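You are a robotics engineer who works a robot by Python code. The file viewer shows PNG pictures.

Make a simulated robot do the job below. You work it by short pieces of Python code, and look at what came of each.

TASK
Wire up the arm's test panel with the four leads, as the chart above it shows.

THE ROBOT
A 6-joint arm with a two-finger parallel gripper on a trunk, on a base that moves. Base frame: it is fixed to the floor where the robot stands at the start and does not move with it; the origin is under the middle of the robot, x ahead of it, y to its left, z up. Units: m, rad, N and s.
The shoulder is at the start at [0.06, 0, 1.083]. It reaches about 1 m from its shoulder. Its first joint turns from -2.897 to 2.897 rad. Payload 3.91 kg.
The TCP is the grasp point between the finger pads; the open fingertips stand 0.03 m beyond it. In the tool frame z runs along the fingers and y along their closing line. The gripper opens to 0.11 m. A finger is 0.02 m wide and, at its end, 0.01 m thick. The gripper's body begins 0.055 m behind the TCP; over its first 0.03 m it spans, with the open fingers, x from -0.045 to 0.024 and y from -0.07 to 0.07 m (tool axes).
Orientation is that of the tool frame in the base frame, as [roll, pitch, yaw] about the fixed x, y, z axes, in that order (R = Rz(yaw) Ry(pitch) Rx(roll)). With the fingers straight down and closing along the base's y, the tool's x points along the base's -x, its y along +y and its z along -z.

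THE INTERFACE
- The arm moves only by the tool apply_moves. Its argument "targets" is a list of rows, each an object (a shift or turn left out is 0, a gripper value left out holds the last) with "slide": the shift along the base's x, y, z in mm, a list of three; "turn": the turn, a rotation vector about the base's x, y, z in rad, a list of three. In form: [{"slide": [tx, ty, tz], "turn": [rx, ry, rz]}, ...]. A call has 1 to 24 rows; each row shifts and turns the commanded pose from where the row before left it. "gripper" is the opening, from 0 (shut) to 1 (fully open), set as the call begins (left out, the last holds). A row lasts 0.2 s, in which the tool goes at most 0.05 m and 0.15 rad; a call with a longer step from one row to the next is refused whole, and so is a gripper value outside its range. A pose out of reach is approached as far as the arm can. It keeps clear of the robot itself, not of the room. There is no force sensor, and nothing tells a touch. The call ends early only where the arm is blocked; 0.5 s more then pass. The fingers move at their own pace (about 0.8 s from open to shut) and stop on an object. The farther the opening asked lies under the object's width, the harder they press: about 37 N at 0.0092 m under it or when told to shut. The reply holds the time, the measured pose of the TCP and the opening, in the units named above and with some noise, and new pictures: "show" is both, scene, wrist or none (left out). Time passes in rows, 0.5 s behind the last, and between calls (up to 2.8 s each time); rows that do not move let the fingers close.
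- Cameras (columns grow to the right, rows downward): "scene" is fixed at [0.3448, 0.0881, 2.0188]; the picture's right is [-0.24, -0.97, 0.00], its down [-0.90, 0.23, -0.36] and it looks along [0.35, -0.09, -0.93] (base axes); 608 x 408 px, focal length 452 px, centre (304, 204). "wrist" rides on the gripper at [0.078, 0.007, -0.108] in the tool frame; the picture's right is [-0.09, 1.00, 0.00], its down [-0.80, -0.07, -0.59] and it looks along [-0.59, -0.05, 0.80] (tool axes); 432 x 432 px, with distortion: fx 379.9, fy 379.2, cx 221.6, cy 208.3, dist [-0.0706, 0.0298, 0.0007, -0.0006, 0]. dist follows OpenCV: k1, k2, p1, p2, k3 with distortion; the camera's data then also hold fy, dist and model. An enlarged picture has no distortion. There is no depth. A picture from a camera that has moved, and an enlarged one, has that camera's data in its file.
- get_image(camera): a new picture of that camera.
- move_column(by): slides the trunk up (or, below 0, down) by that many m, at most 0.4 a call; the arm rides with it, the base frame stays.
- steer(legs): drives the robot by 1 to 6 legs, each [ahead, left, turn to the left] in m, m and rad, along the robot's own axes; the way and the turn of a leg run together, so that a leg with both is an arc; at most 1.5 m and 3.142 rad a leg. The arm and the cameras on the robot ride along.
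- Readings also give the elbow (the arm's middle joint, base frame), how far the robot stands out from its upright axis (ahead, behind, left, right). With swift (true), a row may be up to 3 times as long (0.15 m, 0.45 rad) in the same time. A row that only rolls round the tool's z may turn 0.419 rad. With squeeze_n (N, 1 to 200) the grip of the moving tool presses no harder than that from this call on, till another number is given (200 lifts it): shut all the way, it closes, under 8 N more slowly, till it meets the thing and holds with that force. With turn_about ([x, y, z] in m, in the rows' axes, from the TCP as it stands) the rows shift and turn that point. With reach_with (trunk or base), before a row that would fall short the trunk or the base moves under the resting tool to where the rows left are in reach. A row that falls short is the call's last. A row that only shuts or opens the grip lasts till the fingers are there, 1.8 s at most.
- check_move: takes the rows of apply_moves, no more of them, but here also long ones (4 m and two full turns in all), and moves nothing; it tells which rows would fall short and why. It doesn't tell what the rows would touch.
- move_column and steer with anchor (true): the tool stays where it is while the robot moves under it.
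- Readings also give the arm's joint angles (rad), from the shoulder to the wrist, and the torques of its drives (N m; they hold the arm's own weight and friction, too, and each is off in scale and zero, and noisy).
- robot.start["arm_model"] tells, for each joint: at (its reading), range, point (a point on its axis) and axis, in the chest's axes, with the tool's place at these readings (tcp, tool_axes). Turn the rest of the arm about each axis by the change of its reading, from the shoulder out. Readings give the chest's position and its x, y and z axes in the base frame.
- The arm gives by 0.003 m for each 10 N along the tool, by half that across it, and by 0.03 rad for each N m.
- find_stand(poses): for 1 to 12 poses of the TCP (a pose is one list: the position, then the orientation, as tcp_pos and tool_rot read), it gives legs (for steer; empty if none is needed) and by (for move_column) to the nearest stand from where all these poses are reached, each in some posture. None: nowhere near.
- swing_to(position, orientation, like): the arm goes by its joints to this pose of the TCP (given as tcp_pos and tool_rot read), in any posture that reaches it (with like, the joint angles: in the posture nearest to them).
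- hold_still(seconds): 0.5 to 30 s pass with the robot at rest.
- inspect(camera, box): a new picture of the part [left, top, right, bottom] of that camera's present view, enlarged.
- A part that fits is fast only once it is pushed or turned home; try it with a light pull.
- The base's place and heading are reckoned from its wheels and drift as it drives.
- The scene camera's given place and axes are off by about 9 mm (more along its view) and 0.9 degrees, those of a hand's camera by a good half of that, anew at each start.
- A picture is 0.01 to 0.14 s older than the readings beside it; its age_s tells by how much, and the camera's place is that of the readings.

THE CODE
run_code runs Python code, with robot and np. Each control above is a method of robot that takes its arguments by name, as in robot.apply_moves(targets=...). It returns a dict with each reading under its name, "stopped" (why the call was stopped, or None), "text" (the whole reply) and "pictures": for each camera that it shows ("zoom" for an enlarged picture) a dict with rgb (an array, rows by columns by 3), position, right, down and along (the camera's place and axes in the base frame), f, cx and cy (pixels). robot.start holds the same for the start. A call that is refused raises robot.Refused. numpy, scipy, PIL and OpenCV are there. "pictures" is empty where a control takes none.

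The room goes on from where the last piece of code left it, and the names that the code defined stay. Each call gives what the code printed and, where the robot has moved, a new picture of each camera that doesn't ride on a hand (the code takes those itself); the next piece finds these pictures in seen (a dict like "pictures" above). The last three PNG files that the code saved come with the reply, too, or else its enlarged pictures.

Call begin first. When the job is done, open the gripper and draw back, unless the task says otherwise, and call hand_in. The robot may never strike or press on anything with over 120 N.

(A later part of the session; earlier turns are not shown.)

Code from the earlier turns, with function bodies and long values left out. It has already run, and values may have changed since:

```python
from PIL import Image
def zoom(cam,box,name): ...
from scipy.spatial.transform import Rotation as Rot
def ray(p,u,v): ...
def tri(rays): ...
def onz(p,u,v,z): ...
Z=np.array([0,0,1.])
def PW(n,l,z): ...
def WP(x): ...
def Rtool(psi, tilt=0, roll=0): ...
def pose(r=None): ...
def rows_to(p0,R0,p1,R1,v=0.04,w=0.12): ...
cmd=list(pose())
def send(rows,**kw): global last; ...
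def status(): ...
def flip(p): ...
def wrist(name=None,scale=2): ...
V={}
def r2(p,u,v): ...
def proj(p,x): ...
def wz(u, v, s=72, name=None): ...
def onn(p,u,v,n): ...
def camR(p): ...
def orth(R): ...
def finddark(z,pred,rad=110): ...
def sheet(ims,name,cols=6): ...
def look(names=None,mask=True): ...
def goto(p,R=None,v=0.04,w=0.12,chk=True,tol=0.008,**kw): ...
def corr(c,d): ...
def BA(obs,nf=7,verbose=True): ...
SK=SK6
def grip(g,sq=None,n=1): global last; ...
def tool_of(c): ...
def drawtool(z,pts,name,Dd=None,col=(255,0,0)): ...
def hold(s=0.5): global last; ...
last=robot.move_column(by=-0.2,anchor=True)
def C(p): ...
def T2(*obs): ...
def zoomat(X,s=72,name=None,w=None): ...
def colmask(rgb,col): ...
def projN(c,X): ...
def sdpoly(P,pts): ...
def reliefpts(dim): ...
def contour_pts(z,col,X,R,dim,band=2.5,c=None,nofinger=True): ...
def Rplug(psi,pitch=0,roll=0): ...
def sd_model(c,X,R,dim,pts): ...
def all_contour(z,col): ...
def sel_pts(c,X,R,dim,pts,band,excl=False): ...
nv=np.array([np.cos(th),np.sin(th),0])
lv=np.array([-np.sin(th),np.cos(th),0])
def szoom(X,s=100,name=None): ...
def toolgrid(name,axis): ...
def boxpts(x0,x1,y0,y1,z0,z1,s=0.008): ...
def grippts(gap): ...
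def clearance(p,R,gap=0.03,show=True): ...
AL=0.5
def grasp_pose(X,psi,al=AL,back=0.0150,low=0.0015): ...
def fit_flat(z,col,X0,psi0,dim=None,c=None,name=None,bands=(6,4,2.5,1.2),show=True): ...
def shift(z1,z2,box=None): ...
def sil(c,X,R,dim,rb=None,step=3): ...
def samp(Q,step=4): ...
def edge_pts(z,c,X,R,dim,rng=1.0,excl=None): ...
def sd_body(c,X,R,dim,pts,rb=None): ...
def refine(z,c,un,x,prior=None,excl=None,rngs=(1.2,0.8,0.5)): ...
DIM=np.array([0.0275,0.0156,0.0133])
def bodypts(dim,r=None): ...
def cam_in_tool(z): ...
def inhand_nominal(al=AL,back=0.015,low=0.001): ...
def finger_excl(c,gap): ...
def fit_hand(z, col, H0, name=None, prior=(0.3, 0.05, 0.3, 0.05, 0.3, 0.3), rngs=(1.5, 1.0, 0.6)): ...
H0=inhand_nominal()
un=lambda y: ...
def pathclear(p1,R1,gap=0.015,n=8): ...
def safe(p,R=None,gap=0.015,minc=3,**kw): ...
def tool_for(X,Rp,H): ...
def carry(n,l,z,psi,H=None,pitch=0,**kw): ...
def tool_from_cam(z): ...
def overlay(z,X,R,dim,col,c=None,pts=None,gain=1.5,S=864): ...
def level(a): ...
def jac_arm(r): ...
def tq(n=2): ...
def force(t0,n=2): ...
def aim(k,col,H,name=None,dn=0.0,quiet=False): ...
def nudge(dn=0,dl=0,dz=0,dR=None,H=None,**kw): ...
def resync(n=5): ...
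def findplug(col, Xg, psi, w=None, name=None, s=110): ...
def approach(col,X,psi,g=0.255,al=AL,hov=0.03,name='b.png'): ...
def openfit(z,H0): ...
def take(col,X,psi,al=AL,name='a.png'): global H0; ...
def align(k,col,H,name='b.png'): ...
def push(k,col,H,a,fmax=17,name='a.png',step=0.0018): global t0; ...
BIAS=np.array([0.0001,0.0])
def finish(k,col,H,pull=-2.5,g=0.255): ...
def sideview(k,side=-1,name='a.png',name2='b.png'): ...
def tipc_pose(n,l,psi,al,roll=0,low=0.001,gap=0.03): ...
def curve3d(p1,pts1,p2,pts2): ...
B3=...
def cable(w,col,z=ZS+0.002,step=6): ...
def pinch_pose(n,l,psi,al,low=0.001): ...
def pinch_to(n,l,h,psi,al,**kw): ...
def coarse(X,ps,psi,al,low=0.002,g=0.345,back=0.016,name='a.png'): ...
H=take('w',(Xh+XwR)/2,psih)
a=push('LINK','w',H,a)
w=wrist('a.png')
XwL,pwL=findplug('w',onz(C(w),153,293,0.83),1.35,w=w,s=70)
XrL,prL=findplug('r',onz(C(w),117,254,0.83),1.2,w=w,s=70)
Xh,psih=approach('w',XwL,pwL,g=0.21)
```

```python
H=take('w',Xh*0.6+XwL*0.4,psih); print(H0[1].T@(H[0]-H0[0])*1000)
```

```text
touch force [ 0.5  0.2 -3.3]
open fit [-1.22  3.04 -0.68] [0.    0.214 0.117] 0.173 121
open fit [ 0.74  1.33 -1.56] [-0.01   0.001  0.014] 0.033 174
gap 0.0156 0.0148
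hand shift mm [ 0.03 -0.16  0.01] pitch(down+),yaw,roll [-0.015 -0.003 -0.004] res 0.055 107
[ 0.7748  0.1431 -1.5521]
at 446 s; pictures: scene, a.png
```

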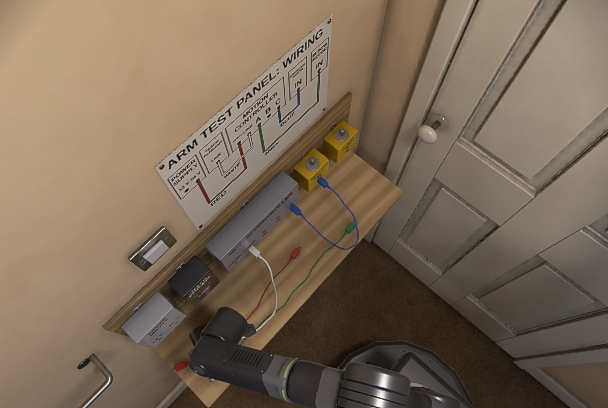

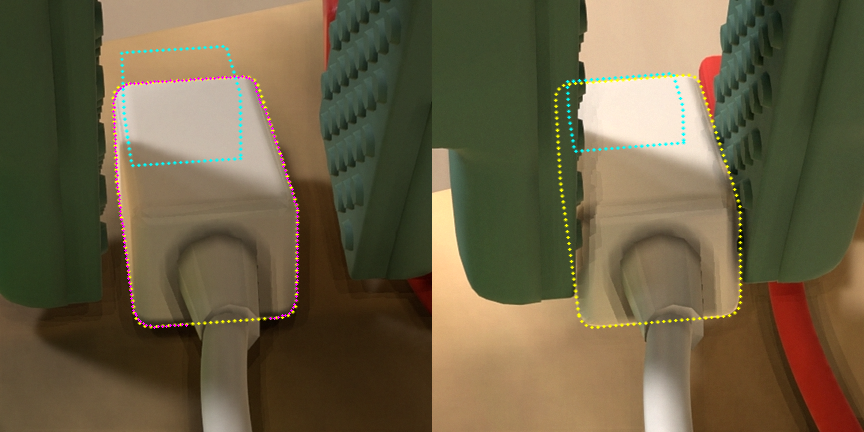

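```python
s=WP(SK['PEND']); s[2]=0.9455; s[1]=-0.128
carry(0.565,-0.02,0.90,1.1,H)
carry(0.595,-0.085,s[2],0.45,H)
carry(0.617,s[1],s[2],0,H); hold(); status()
w=wrist('a.png'); fit_hand(wz(228,265,100),'w',H,prior=(1,0.05,0.3,0.3,0.3,0.3))
a=align('PEND','w',H)
```

```text
tcp(n,l,z) [ 0.5898 -0.1283  0.9726] err mm [ 2.5885 -0.0049 -0.3721] rot err [-0.0012 -0.0008  0.0038] gap 0.0147 q [-0.482, 0.367, 0.0, 1.541, -0.286, 0.813, 0.614]
hand shift mm [0.02 0.16 0.02] pitch(down+),yaw,roll [-0.005  0.007 -0.001] res 0.051 104
PEND tip gap 18.4 (cmd 19.8); hole dl 0.65 dz -0.10; score 2.21; ypr [ 0.003 -0.    -0.002]
PEND tip gap 10.4 (cmd 13.4); hole dl 0.75 dz 2.00; score 2.18; ypr [-0.006  0.001 -0.003]
PEND tip gap 6.5 (cmd 8.0); hole dl -0.60 dz -1.05; score 2.16; ypr [-0.007  0.003 -0.003]
at 454 s; pictures: scene, a.png, b.png
```

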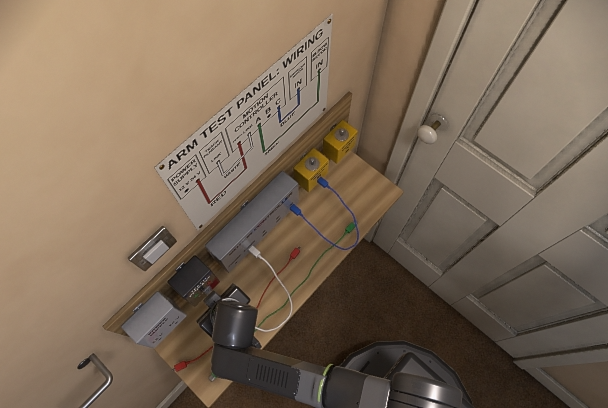

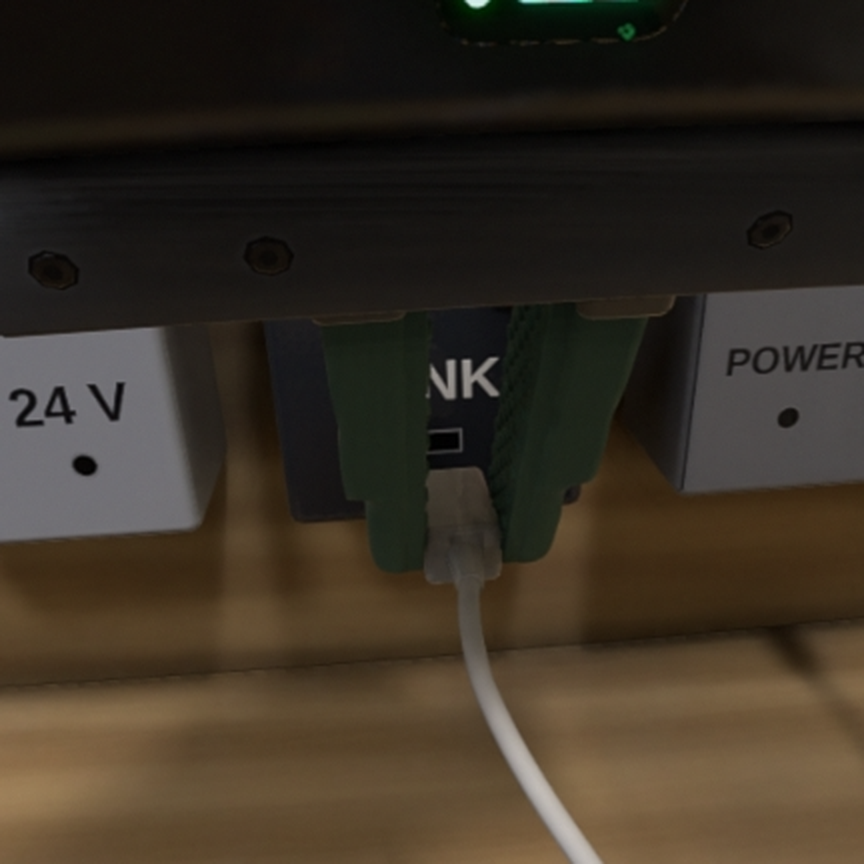

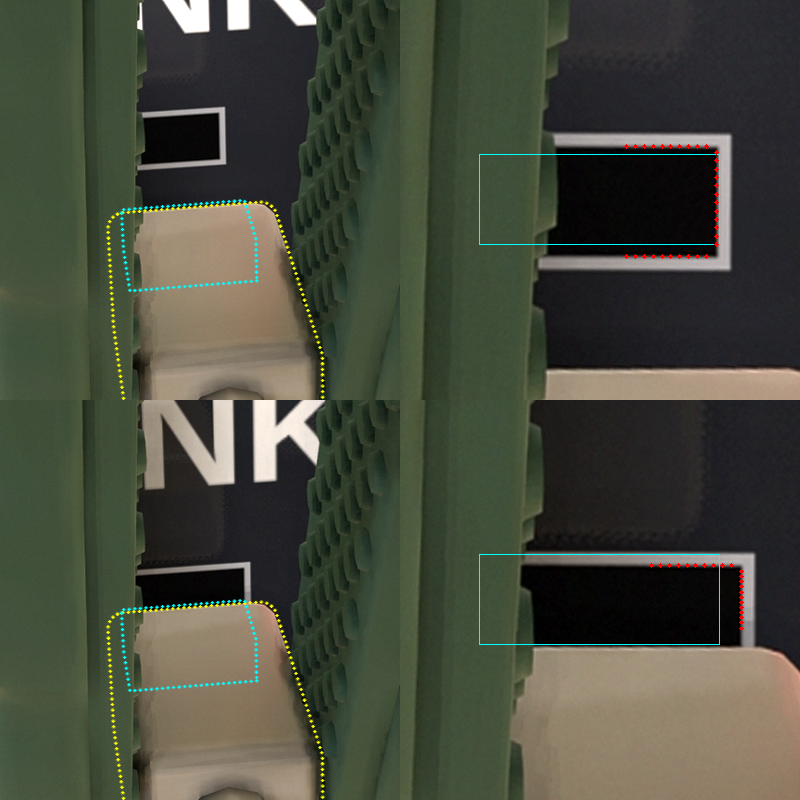

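```python
a['gap']=0.006; a['off']=np.array([-0.0005,-0.0008]); a=push('PEND','w',H,a,fmax=15)
```

```text
gap 0.5 cmd 3.0 [-0.4  0.2  0.3] [-0.2  0.2]
gap -1.6 cmd 1.2 [-0.6  0.1  0.4] [0.1 0.3]
gap -1.8 cmd -0.6 [-0.7  0.   0.7] [0.1 0.4]
gap -4.7 cmd -2.4 [ 1.7 -0.   1.4] 
gap -5.0 cmd -4.2 [2.9 1.3 2.1] 
gap -5.6 cmd -6.0 [5.3 2.8 2. ] 
gap -7.0 cmd -7.8 [8.3 1.9 2.2] 
gap -7.8 cmd -9.6 [10.2  1.4  1. ] 
gap -10.5 cmd -11.4 [7.8 2.1 2.4] 
gap -11.2 cmd -13.2 [8.  1.8 0.8] 
gap -11.8 cmd -15.0 [11.4  1.5  0.3] 
gap -12.4 cmd -16.8 [15.9 -0.3  0.3]
at 480 s; pictures: scene, a.png
```

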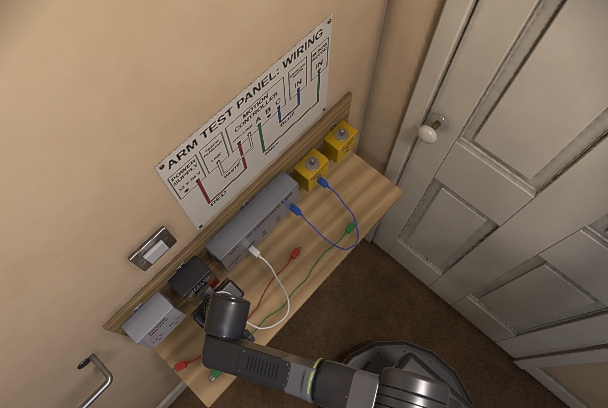

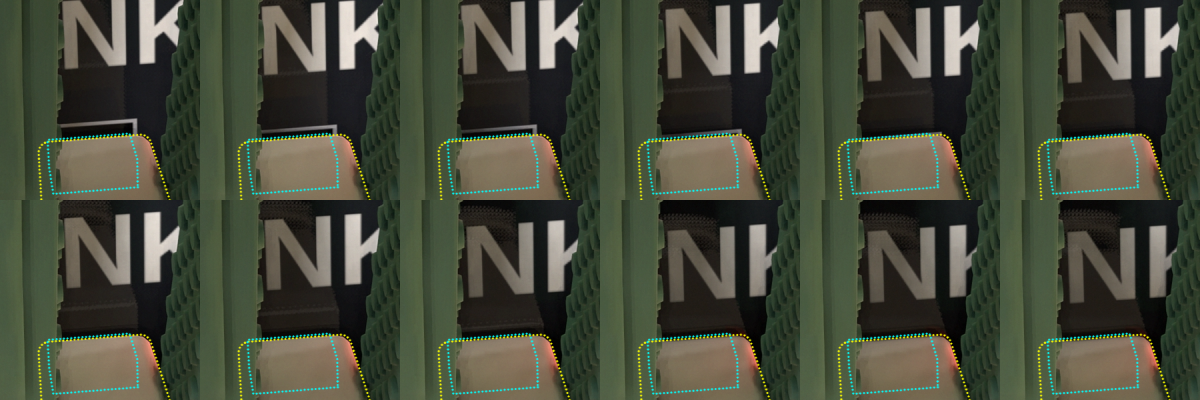

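```python
finish('PEND','w',H,pull=-2.0)
w=sideview('PEND',name=None)
safe(PW(0.50,-0.02,1.02),Rtool(0,0.05),gap=0.11); resync(4); w=wrist('a.png')
XrL,prL=findplug('r',XrL-Rplug(prL)[:,0]*0.014,1.2,w=w,s=80,name='c.png')
```

```text
pull test [3.4 0.5 1.3] (-1, -2, 0.974)
pull test [-0.5 -2.5  0.7] (-2, -2, 0.97)
pull test [-4.3 -2.8  0.1] (-2, -3, 0.968)
re-press [11.5 -2.2  0.5] (-1, 0, 0.992)
eased [ 4.7 -1.8  0.6]
resync [ 2.3645 -2.0757 -1.6099] [-0.0027  0.0006 -0.0026]
plug r [606.2  54. ] psi 1.181 res 0.078 121
at 502 s; pictures: scene, b.png, a.png, c.png
```

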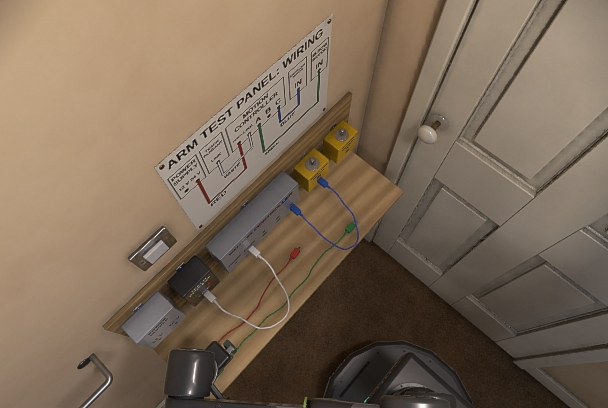

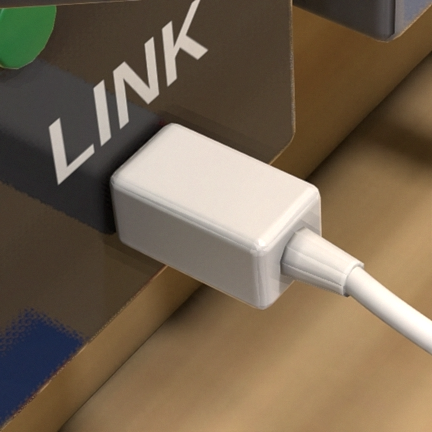

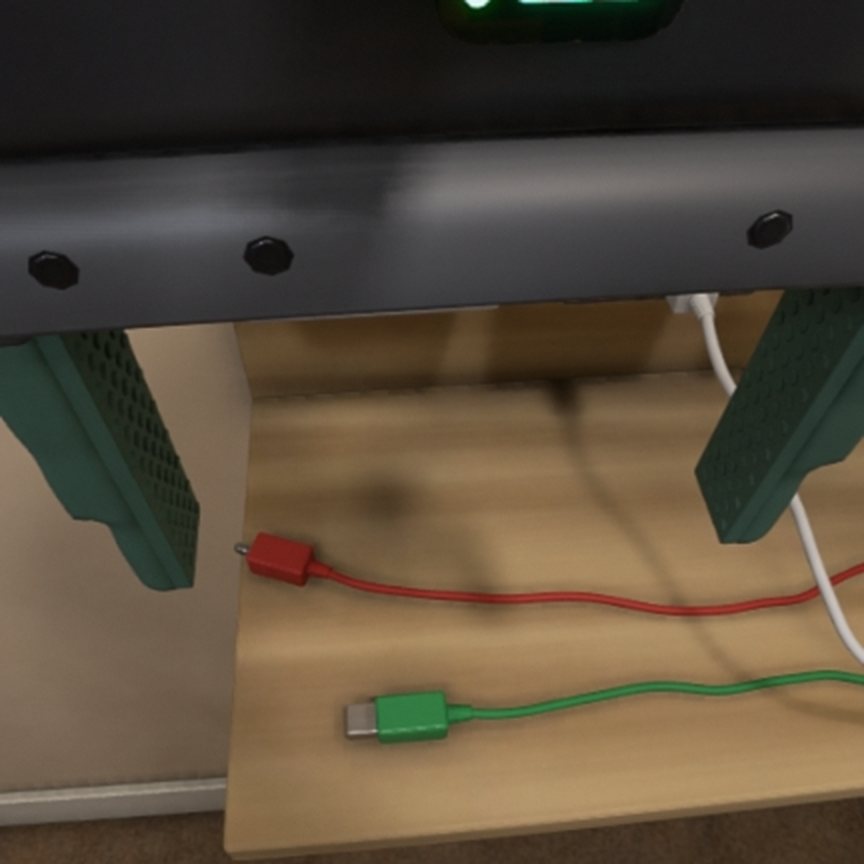

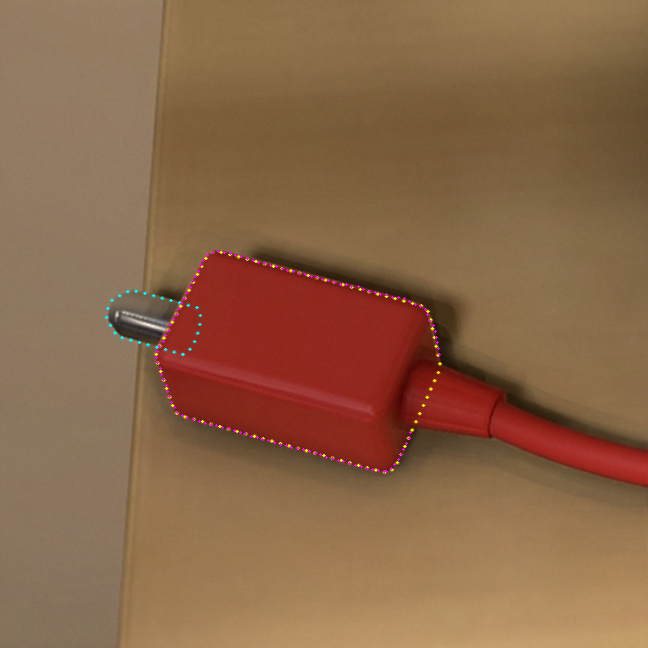

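```python
def square_up(X,ps,psi,g=0.3,al=AL,back=0.016):
    cen=X-Rplug(ps)[:,0]*back; X2=cen+Rplug(psi)[:,0]*back
    gp,gR=grasp_pose(X2,psi,al,low=0.0015); clearance(gp,gR,g*.11); clearance(gp+Z*0.02,gR,g*.11)
    safe(gp+Z*0.09-nv*0.02,gR,gap=g*.11,gripper=g); safe(gp+Z*0.02,gap=g*.11,v=0.025); hold(); wrist('b.png')
    t0=tq(1); safe(gp,gap=g*.11,v=0.006); print(force(t0,1))
    print(grip(0,7)); hold(); grip(0.25,200); hold()
    y,ov=openfit(wz(228,265,100),inhand_nominal(al,low=0.0015)); Image.fromarray(ov).save('c.png')
    return X2+Rplug(psi)@np.array([y[0]+1.5,y[1],0])/1000,psi+y[4]/30*0
safe(PW(0.54,0.0,1.0),Rtool(0.8,0.45),gap=0.11,gripper=0.3)
X2,ps2=square_up(XrL,prL,0.98)
```

```text
clear mm {'fing/shelf': 1.0, 'body/psu': 10.0}
clear mm {'body/psu': 7.5}
[-0.  -0.3  0.2]
0.0154
open fit [ 0.99  3.06 -2.07] [-0.     0.161 -0.002] 0.04 175
at 513 s; pictures: scene, b.png, c.png
```

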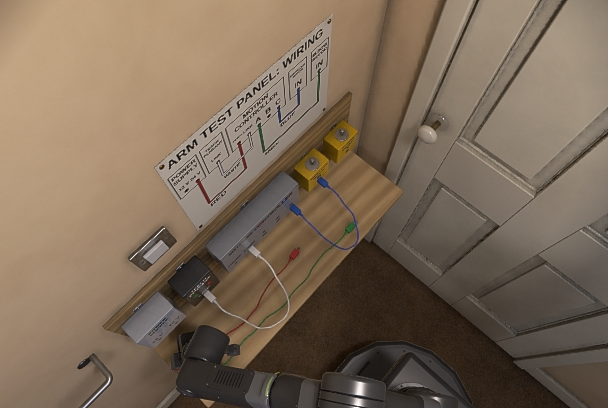

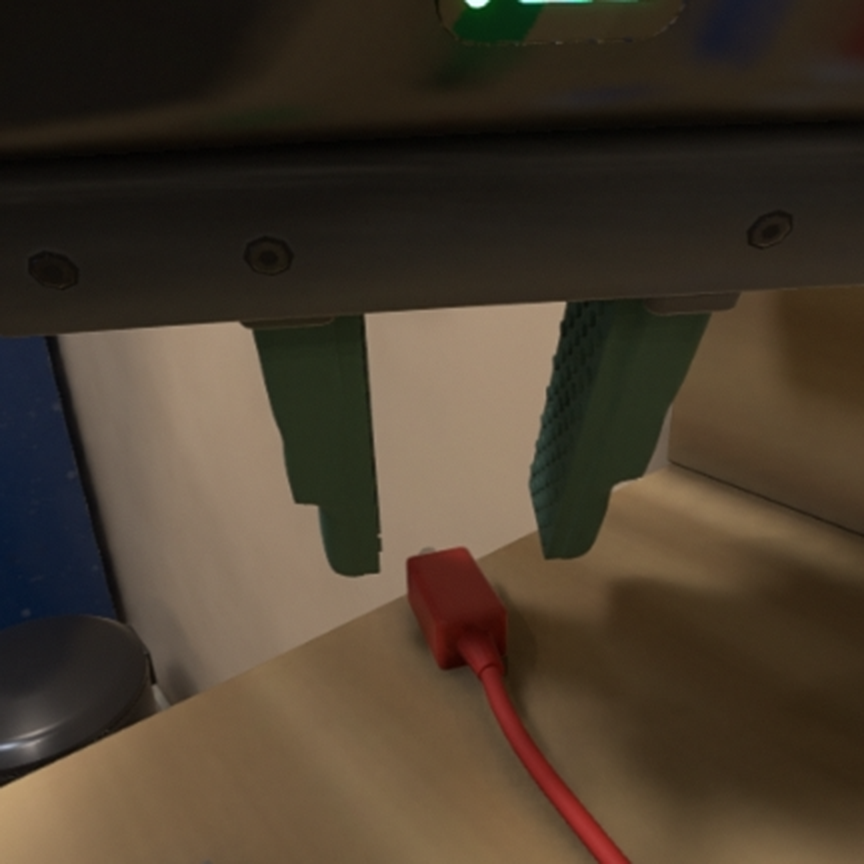

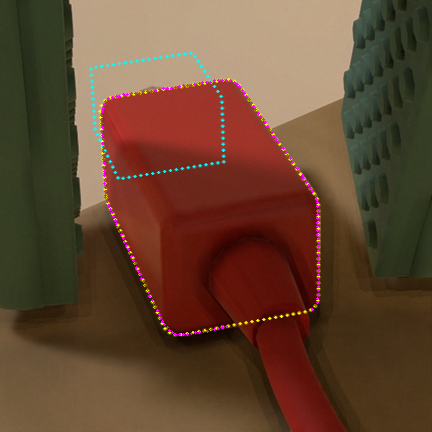

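```python
def take_here(col,al=AL,name='a.png'):
    global H0
    H0=inhand_nominal(al)
    y,ov=openfit(wz(228,265,100),H0)
    grip(0,8); print('gap',last['finger_gap'],grip(0,200)); hold()
    goto(cmd[0]+Z*0.02,v=0.01); hold()
    H=(H0[0]+H0[1]@np.array([y[0],0.3,y[2]])/1000,H0[1])
    z=wz(228,265,100); H=fit_hand(z,col,H,None,prior=(0.4,0.05,0.3,1.5,0.3,0.3))
    sheet([ov,overlay(z,*H,DIM,col,cam_in_tool(z),S=432,gain=1.8)],name,2); print(H0[1].T@(H[0]-H0[0])*1000)
    return H
t0=tq(2); goto(cmd[0]-Z*0.0015+Rplug(ps2)[:,0]*0.0015); print(force(t0,2))
H=take_here('r')
```

```text
[-0.3 -0.2  0.2]
open fit [-0.17  3.33 -0.58] [-0.     0.16  -0.002] 0.045 176
gap 0.0155 0.0148
hand shift mm [-0.08 -0.26 -0.48] pitch(down+),yaw,roll [-0.009  0.003  0.008] res 0.053 109
[-0.2475  0.0445 -1.0614]
at 520 s; pictures: scene, a.png
```

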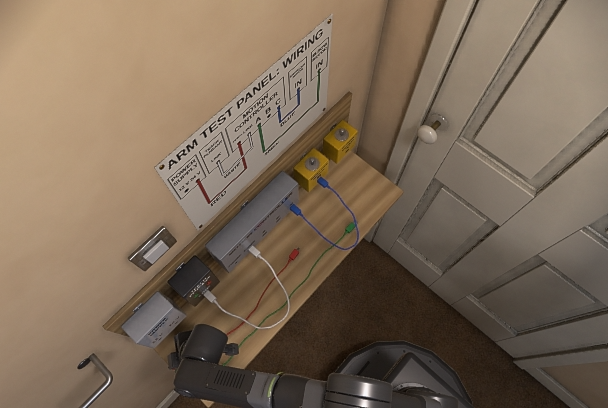

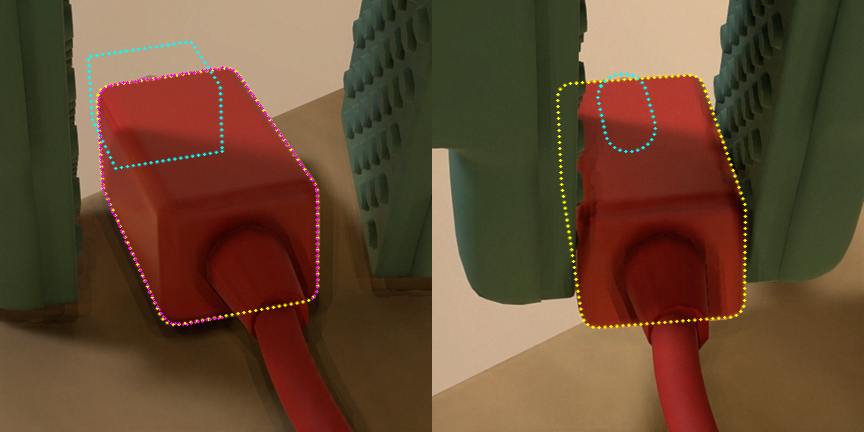

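```python
s=WP(SK['24V']); DN=-0.002
carry(0.595,0.02,0.885,0.8,H)
carry(0.605,-0.025,0.93,0.3,H)
carry(0.618,s[1],s[2],0,H); hold(); status()
w=wrist('a.png'); fit_hand(wz(228,265,100),'r',H,prior=(1,0.05,0.3,0.3,0.3,0.3))
def align(k,col,H,name='b.png'):
    E=[]
    def am():
        a=aim(k,col,H,dn=DN); E.append(a['gap']-a['gc']); g=a['gc']+np.mean(E)
        a['off']=a['off']+np.array([0.085,0.46])*(a['gap']-g)*np.array([1,1])*-1*-1*1 if False else a['off']+np.array([0.085,0.46])*(a['gap']-g)
        a['gap']=g; print('   smoothed gap %.1f off'%(g*1000),np.round(a['off']*1000,2)); return a
    a=am(); pics=[a['pic']]
    nudge(a['gap']-0.013,*(a['off']+BIAS),dR=level(a),H=H); a=am()
    nudge(a['gap']-0.009,*(a['off']+BIAS)*0.7); a=am()
    nudge(a['gap']-0.005,*(a['off']+BIAS)*0.7); a=am(); pics.append(a['pic'])
    Image.fromarray(np.vstack(pics)).save(name); return a
a=align('24V','r',H)
```

```text
tcp(n,l,z) [ 0.5883 -0.0341  0.9735] err mm [-0.8297  0.0175  1.67  ] rot err [-0.0019  0.0019 -0.0037] gap 0.0147 q [-0.661, 0.45, 0.0, 1.443, -0.382, 0.888, 0.838]
hand shift mm [ 0.03  0.15 -0.11] pitch(down+),yaw,roll [ 0.002  0.006 -0.   ] res 0.05 109
24V tip gap 20.3 (cmd 19.8); hole dl 1.60 dz -0.55; score 1.51; ypr [-0.003  0.    -0.002]
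   smoothed gap 20.3 off [ 1.6  -0.55]
24V tip gap 14.2 (cmd 12.5); hole dl -0.45 dz -0.40; score 1.55; ypr [-0.002  0.003  0.001]
   smoothed gap 13.6 off [-0.4  -0.12]
24V tip gap 8.9 (cmd 7.9); hole dl 0.25 dz 0.10; score 1.61; ypr [-0.     0.004 -0.001]
   smoothed gap 9.0 off [0.24 0.06]
24V tip gap 4.3 (cmd 4.0); hole dl -0.35 dz 0.40; score 1.61; ypr [-0.002  0.002 -0.001]
   smoothed gap 4.8 off [-0.39  0.16]
at 528 s; pictures: scene, a.png, b.png
```

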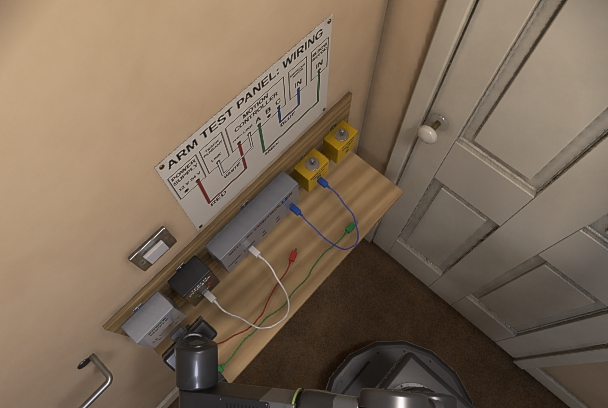

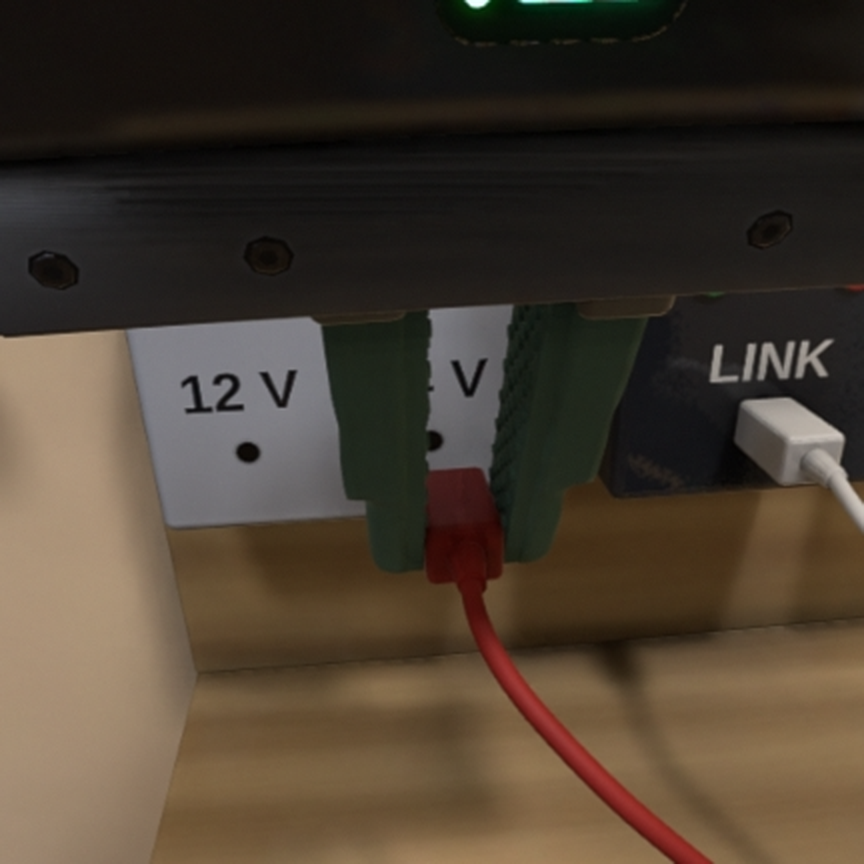

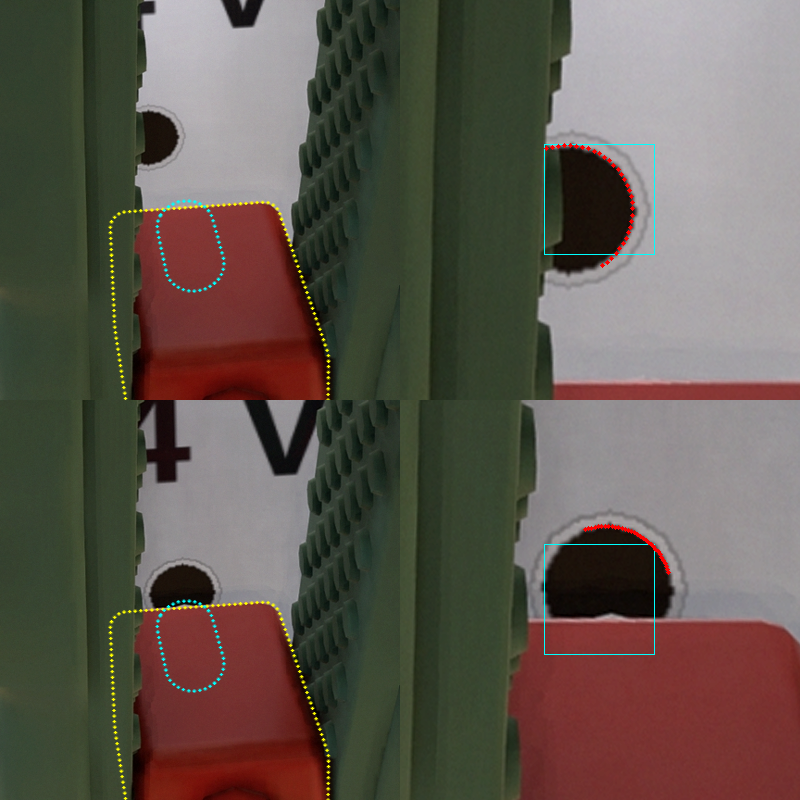

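```python
a=push('24V','r',H,a,fmax=15)
```

```text
gap 1.5 cmd 0.2 [-0.1 -0.   0.3] [ 0.1 -0.1]
gap -0.6 cmd -1.6 [-0.1 -0.   0.2] [-0.  -0.5]
gap -2.8 cmd -3.4 [-0.2  0.1  0.3] [ 0.1 -0. ]
gap -5.1 cmd -5.2 [-0.2 -0.   0.3] 
gap -4.6 cmd -7.0 [1.6 0.3 1.6] 
gap -5.7 cmd -8.8 [4.1 0.5 1.5] 
gap -8.2 cmd -10.6 [4.5 1.6 4.1] 
gap -8.4 cmd -12.4 [6.2 0.  2.2] 
gap -8.9 cmd -14.2 [ 8.9 -0.3  2.5] 
gap -11.4 cmd -16.0 [8.3 0.9 0.7] 
gap -12.9 cmd -17.8 [8.3 0.7 0.6] 
gap -12.6 cmd -19.6 [11.7  0.9  0.6] 
gap -13.6 cmd -21.4 [15.8  1.   1.1]
at 555 s; pictures: scene, a.png
```

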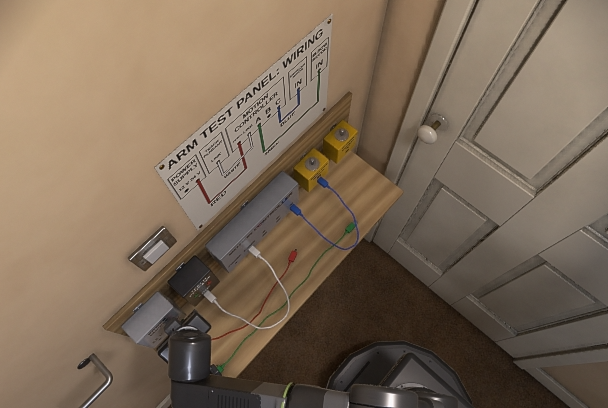

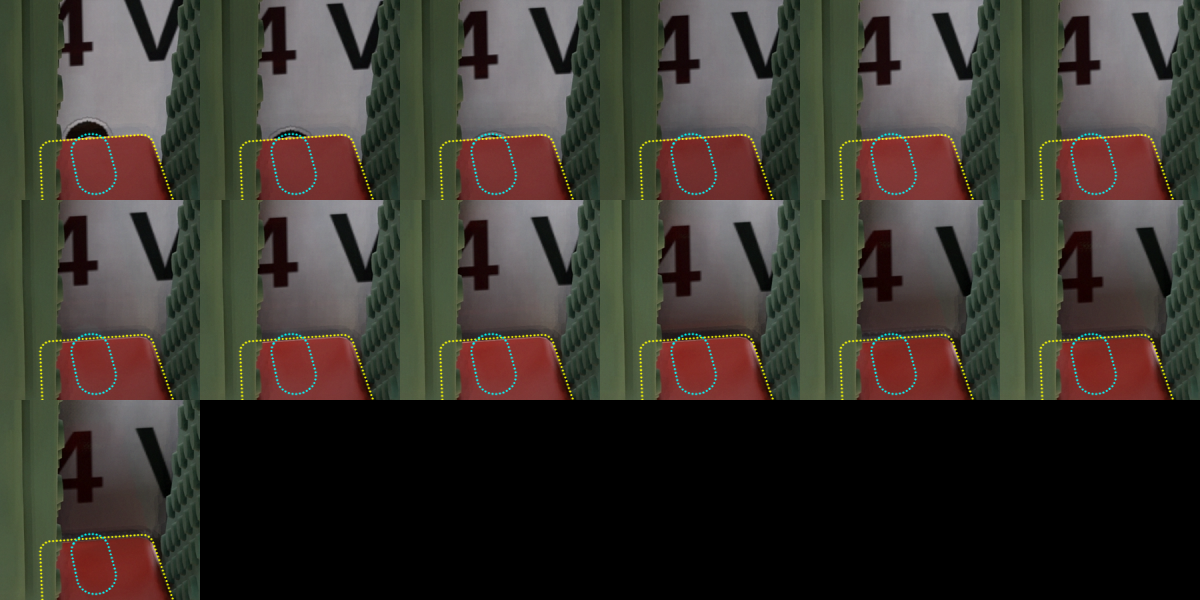

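```python
finish('24V','r',H,pull=-2.0)
w=sideview('24V',side=1,name=None)
safe(PW(0.50,-0.20,1.06),Rtool(0,0.1),gap=0.11)
safe(PW(0.47,-0.31,1.02),Rtool(0,0.05),gap=0.11); resync(4); w=wrist('a.png'); V['y1']=w
```

```text
pull test [4.1 0.2 2.4] (-1, -1, 0.993)
pull test [0.5 0.4 1.6] (-1, -2, 0.991)
pull test [-3.3  0.6  1.4] (-1, -2, 0.987)
re-press [11.9  1.4  1.2] (0, 0, 0.997)
eased [ 2.   2.  -0.3]
resync [-0.1011 -1.1785  0.7872] [ 0.0002 -0.0028  0.0027]
at 580 s; pictures: scene, b.png, a.png
```

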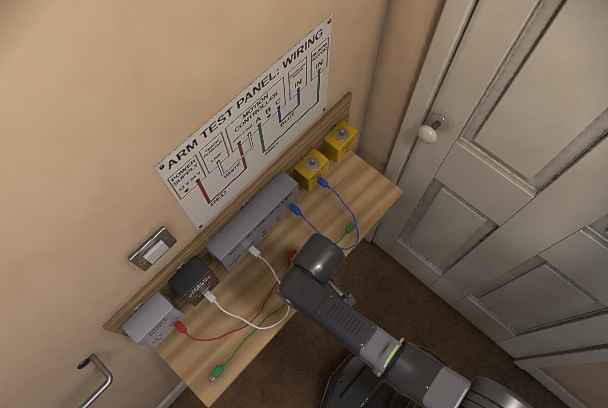

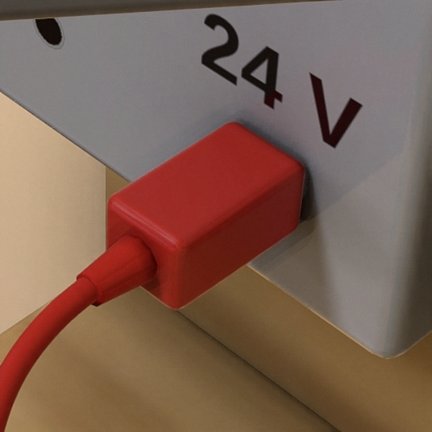

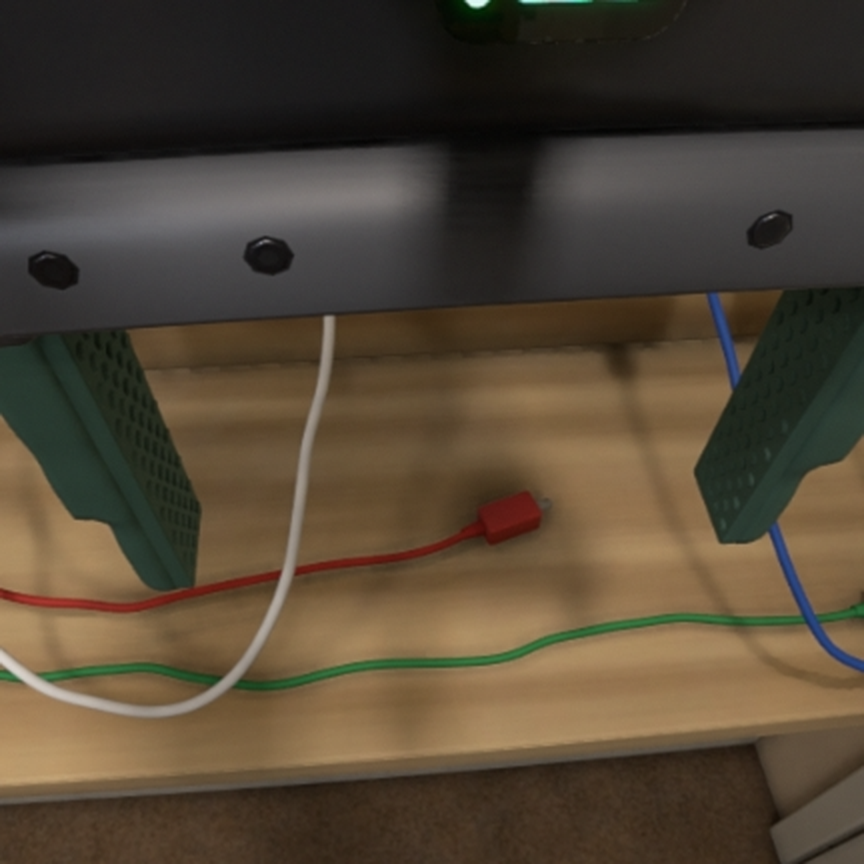

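```python
XrR,prR=findplug('r',onz(C(w),255,258,0.83),-1.25,w=w,s=70)
safe(PW(0.45,-0.30,0.96),Rtool(0.55,0.5),gap=0.11); hold(); V['y2']=wrist('a.png')
```

```text
plug r [ 586.5 -368.1] psi -1.264 res 0.027 130
at 582 s; pictures: scene, a.png
```

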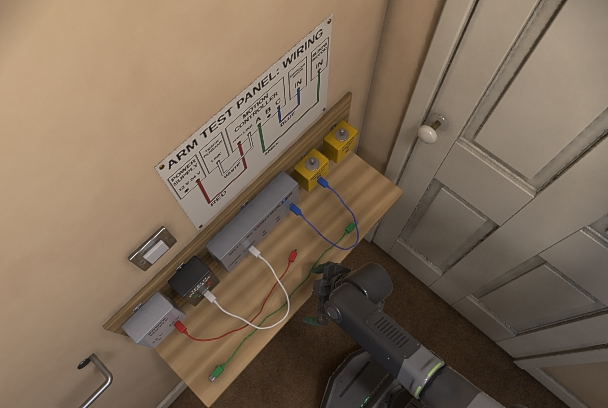

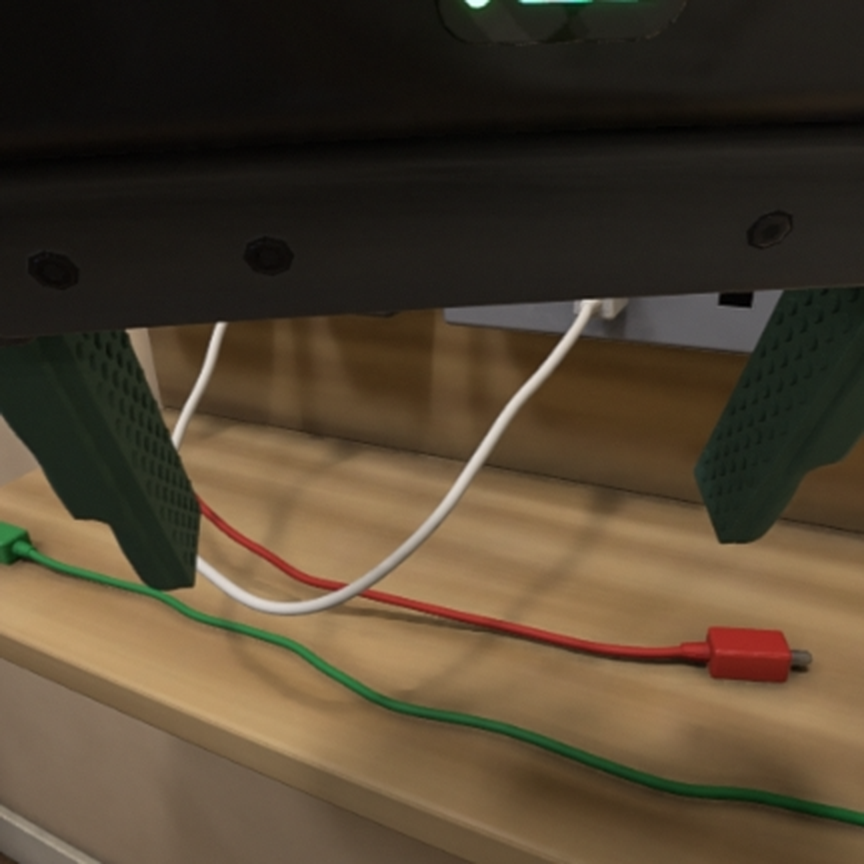

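```python
W3=curve3d(C(V['y1']),[(328,330,0,3),(318,400,0,4),(302,480,0,5),(292,560,1,6),(268,630,2,7),(225,688,3,9),(155,712,5,10)],C(V['y2']),[(590,305),(560,352),(515,405),(475,465),(435,522),(385,567),(335,598),(290,608),(245,598),(215,578),(198,563)])
def dens(P): 
    t=np.linspace(0,len(P)-1,len(P)*6); return np.array([np.interp(t,range(len(P)),P[:,i]) for i in range(3)]).T
CAB={'w':dens(np.r_[[[0.612,-0.278,0.945]],W3]),'b':dens(np.r_[[[0.612,-0.428,0.944]],B3[:6],[[0.51,-0.526,0.895]],B3[7:],[[0.57,-0.534,0.93],[0.612,-0.533,0.944]]])}
PARTS={'body':(-.026,.026,-.06,.06,-.11,-.055),'front':(-.045,-.024,-.03,.03,-.09,-.055),'cam':(.068,.108,-.01,.03,-.14,-.10),'fing':(-.011,.011,-.035,.035,-.055,.03)}
def cabclear(p,R):
    out={}
    for k,P in CAB.items():
        Q=(P@np.array([nv,lv,Z])-p)@R
        for nm,b in PARTS.items():
            b=np.array(b).reshape(3,2); d=np.maximum(b[:,0]-Q,Q-b[:,1]); dd=np.where((d<0).all(1),d.max(1),np.linalg.norm(np.maximum(d,0),axis=1)).min()
            if dd<0.015: out[k+'/'+nm]=round(float(dd*1000))
    return out
cen=XrR-Rplug(prR)[:,0]*0.016
for al in (0.42,0.5):
  for psi in (-0.3,-0.45,-0.6,-0.75,-1.0):
    gp,gR=grasp_pose(cen+Rplug(psi)[:,0]*0.016,psi,al); print(al,psi,cabclear(gp,gR),cabclear(gp+Z*0.03,gR),clearance(gp,gR,0.038,False))
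```

```text
[ 0.591 -0.281  0.944] 0.1
[ 0.566 -0.276  0.933] 0.1
[ 0.542 -0.269  0.919] 0.1
[ 0.518 -0.264  0.908] 0.1
[ 0.499 -0.255  0.896] 0.1
[ 0.484 -0.239  0.885] 0.1
[ 0.48  -0.215  0.879] 0.0
0.42 -0.3 {'w/body': 8} {'w/body': 9} {'fing/shelf': 1.0}
0.42 -0.45 {'w/body': -1} {'w/body': 1} {'fing/shelf': 1.0}
0.42 -0.6 {'w/body': -7} {'w/body': -5} {'fing/shelf': 1.0, 'body/plugLINK': 14.3}
0.42 -0.75 {'w/body': -12, 'w/cam': 12} {'w/body': -7} {'fing/shelf': 1.0, 'body/plugLINK': 9.1}
0.42 -1.0 {'w/body': -11, 'w/cam': 11} {'w/body': -11} {'fing/shelf': 1.0, 'body/plugLINK': 1.4}
0.5 -0.3 {'w/body': 7} {'w/body': 9} {'fing/shelf': 1.0}
0.5 -0.45 {'w/body': -2} {'w/body': 0} {'fing/shelf': 1.0}
0.5 -0.6 {'w/body': -9, 'w/cam': 11} {'w/body': -6} {'fing/shelf': 1.0, 'body/plugLINK': 19.1}
0.5 -0.75 {'w/body': -15, 'w/cam': 6} {'w/body': -11} {'fing/shelf': 1.0, 'body/plugLINK': 11.2}
0.5 -1.0 {'w/body': -11, 'w/cam': 7} {'w/body': -14} {'fing/shelf': 1.0, 'body/plugLINK': 2.1}
at 582 s; pictures: none, as the robot has not moved
```

```python
psi=-0.55; al=0.5
gp,gR=grasp_pose(cen+Rplug(psi)[:,0]*0.017,psi,al,low=0.001)
safe(PW(0.45,-0.36,0.98),Rtool(0,0.4),gap=0.11,gripper=0.39)
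safe(gp+PW(-0.05,-0.02,0.05),gR,gap=0.043)
safe(gp+PW(-0.005,-0.012,0.02),gap=0.043,v=0.02)
safe(gp+Z*0.014,gap=0.043,v=0.01); hold(); status()
w=wrist('a.png')
```

```text
tcp(n,l,z) [ 0.5708 -0.3447  0.8672] err mm [-0.2866  1.6363  0.2783] rot err [-0.0008  0.005  -0.0027] gap 0.0427 q [-0.093, 0.456, 0.0, 1.824, -0.592, 0.525, 1.096]
at 587 s; pictures: scene, a.png
```

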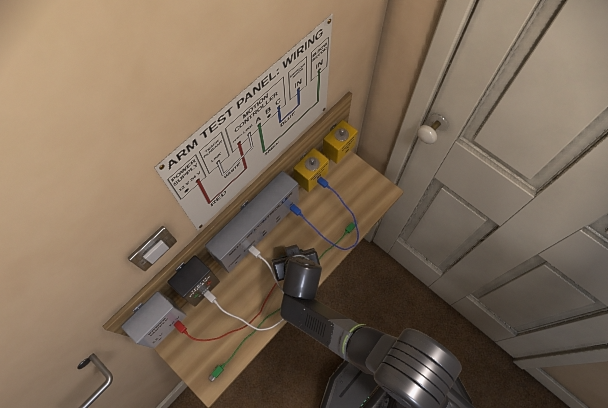

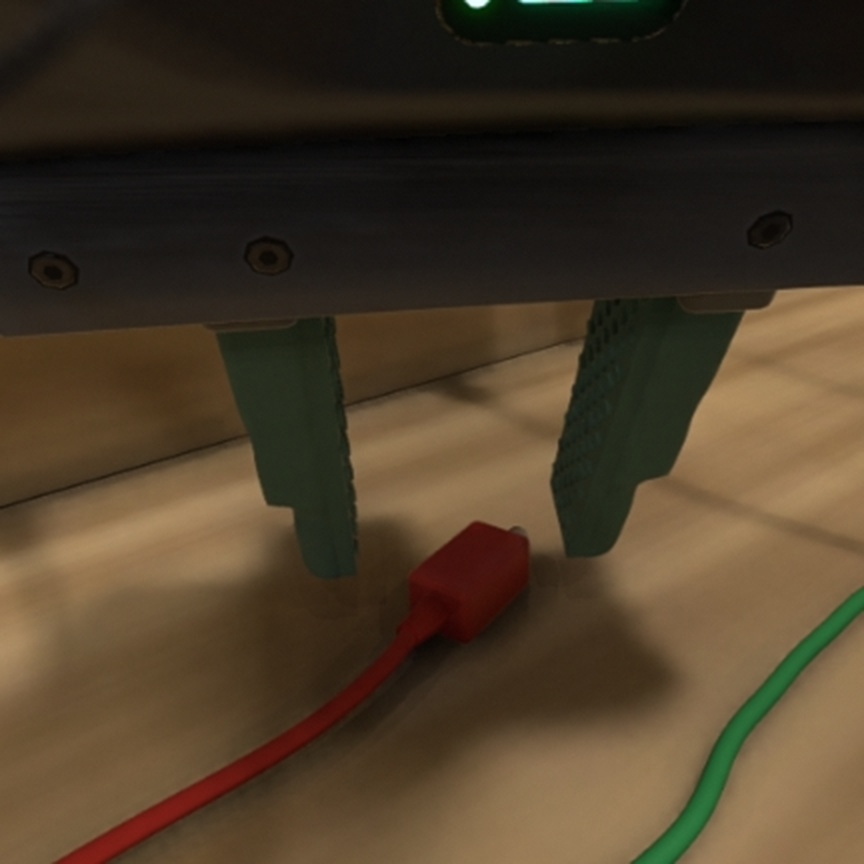

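```python
t0=tq(2); safe(gp,gap=0.043,v=0.005); print(force(t0,2))
H0=inhand_nominal(0.5); z0=wz(228,260,120); c=cam_in_tool(z0)
Xt=gR.T@(XrR-gp); Rt=gR.T@Rplug(prR)
un=lambda y:(Xt+H0[1]@(y[:3]/1000),Rt@Rot.from_euler('Z',y[3]/30).as_matrix(),DIM)
y,P,e=refine(z0,c,un,np.zeros(4),prior=np.array([.01,.01,.03,.01]),rngs=(2.5,2,1.2,.6)); print(y,e,len(P)); zoff=y[2]
print(grip(0,7)); hold(); print(last['finger_gap']); z1=wz(228,265,100)
sheet([overlay(z0,*un(y),'r',c,P,S=432),np.clip(z1['rgb']*1.6,0,255).astype(np.uint8)],'a.png',2)
```

```text
[-0.6  0.4  0.1]
[ 1.2375 -0.1231 -2.0174  0.552 ] 0.05628755584415998 153
0.0155
0.0156
at 593 s; pictures: scene, a.png
```

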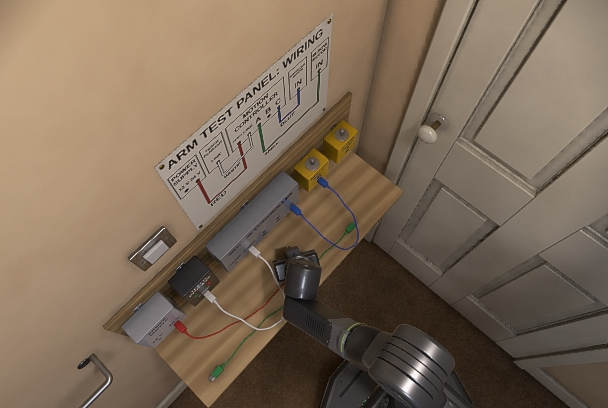

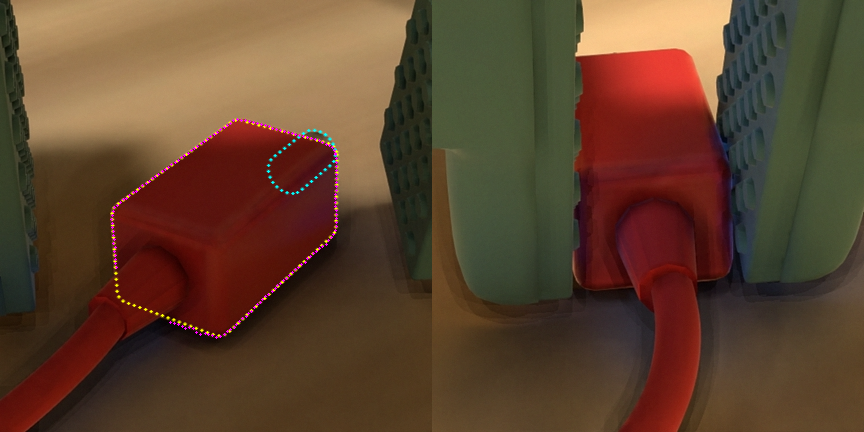

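```python
print(grip(0,200)); hold()
safe(cmd[0]+PW(-0.01,-0.005,0.02),v=0.01); hold()
z=wz(228,260,100)
H=(H0[0]+H0[1]@np.array([7,0.1,-1.3])/1000,H0[1])
H=fit_hand(z,'r',H,None,prior=(0.02,0.05,0.1,3,0.3,0.3),rngs=(2.5,1.5,1,.6))
H=fit_hand(z,'r',H,'a.png',prior=(0.05,0.05,0.05,3,0.3,0.3)); print(H0[1].T@(H[0]-H0[0])*1000)
szoom(PW(0.55,-0.22,0.87),170,'b.png')
```

```text
0.0147
hand shift mm [-1.07  0.15  0.35] pitch(down+),yaw,roll [-0.    -0.003 -0.01 ] res 0.03 92
hand shift mm [-0.   -0.01  0.  ] pitch(down+),yaw,roll [-0.    -0.    -0.002] res 0.034 92
[ 5.9339  0.2389 -0.9518]
at 596 s; pictures: scene, a.png, b.png
```

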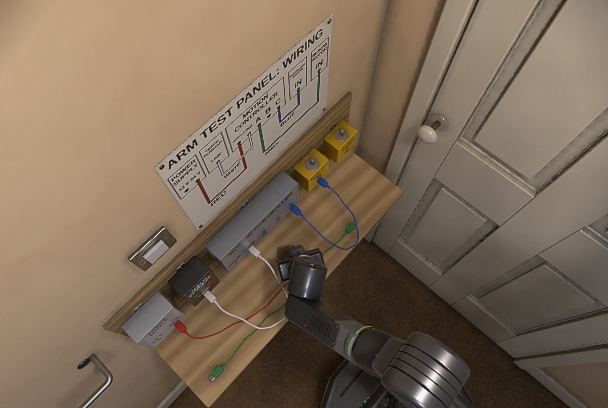

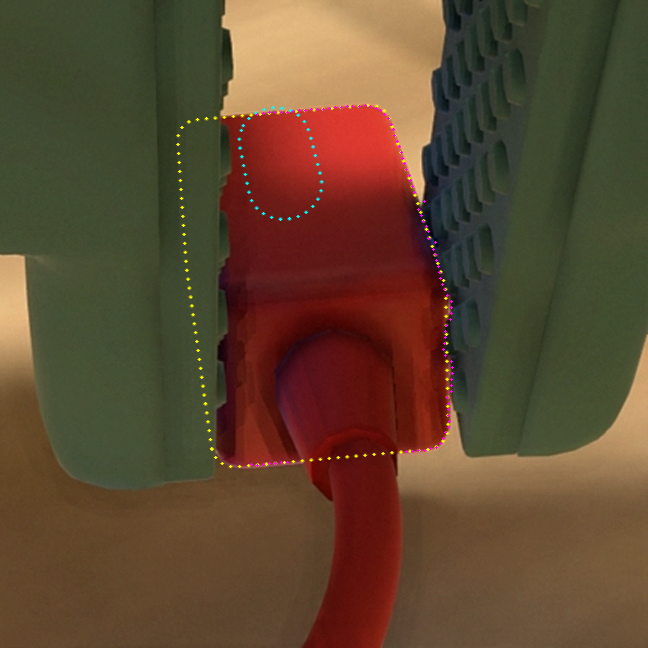

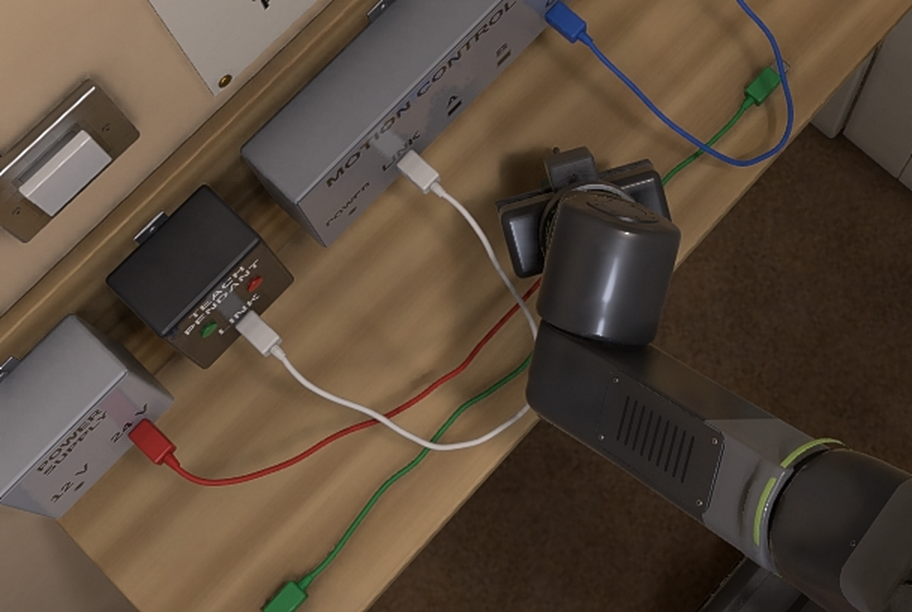

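```python
for wp in [(0.555,-0.35,0.865,-0.6),(0.49,-0.325,0.862,-0.9),(0.43,-0.27,0.858,-1.15)]:
    p_,R_=tool_for(PW(*wp[:3]),Rplug(wp[3]),H); print(cabclear(p_,R_)); carry(*wp,H,v=0.015)
hold(); status(); szoom(PW(0.55,-0.18,0.87),170,'a.png'); w=wrist('b.png',1)
```

```text
{}
{}
{}
tcp(n,l,z) [ 0.4155 -0.237   0.8857] err mm [0.4873 1.0248 1.28  ] rot err [ 0.0051  0.0039 -0.0036] gap 0.0147 q [-0.571, 0.244, 0.0, 2.049, -0.597, 0.997, 2.077]
at 601 s; pictures: scene, a.png, b.png
```

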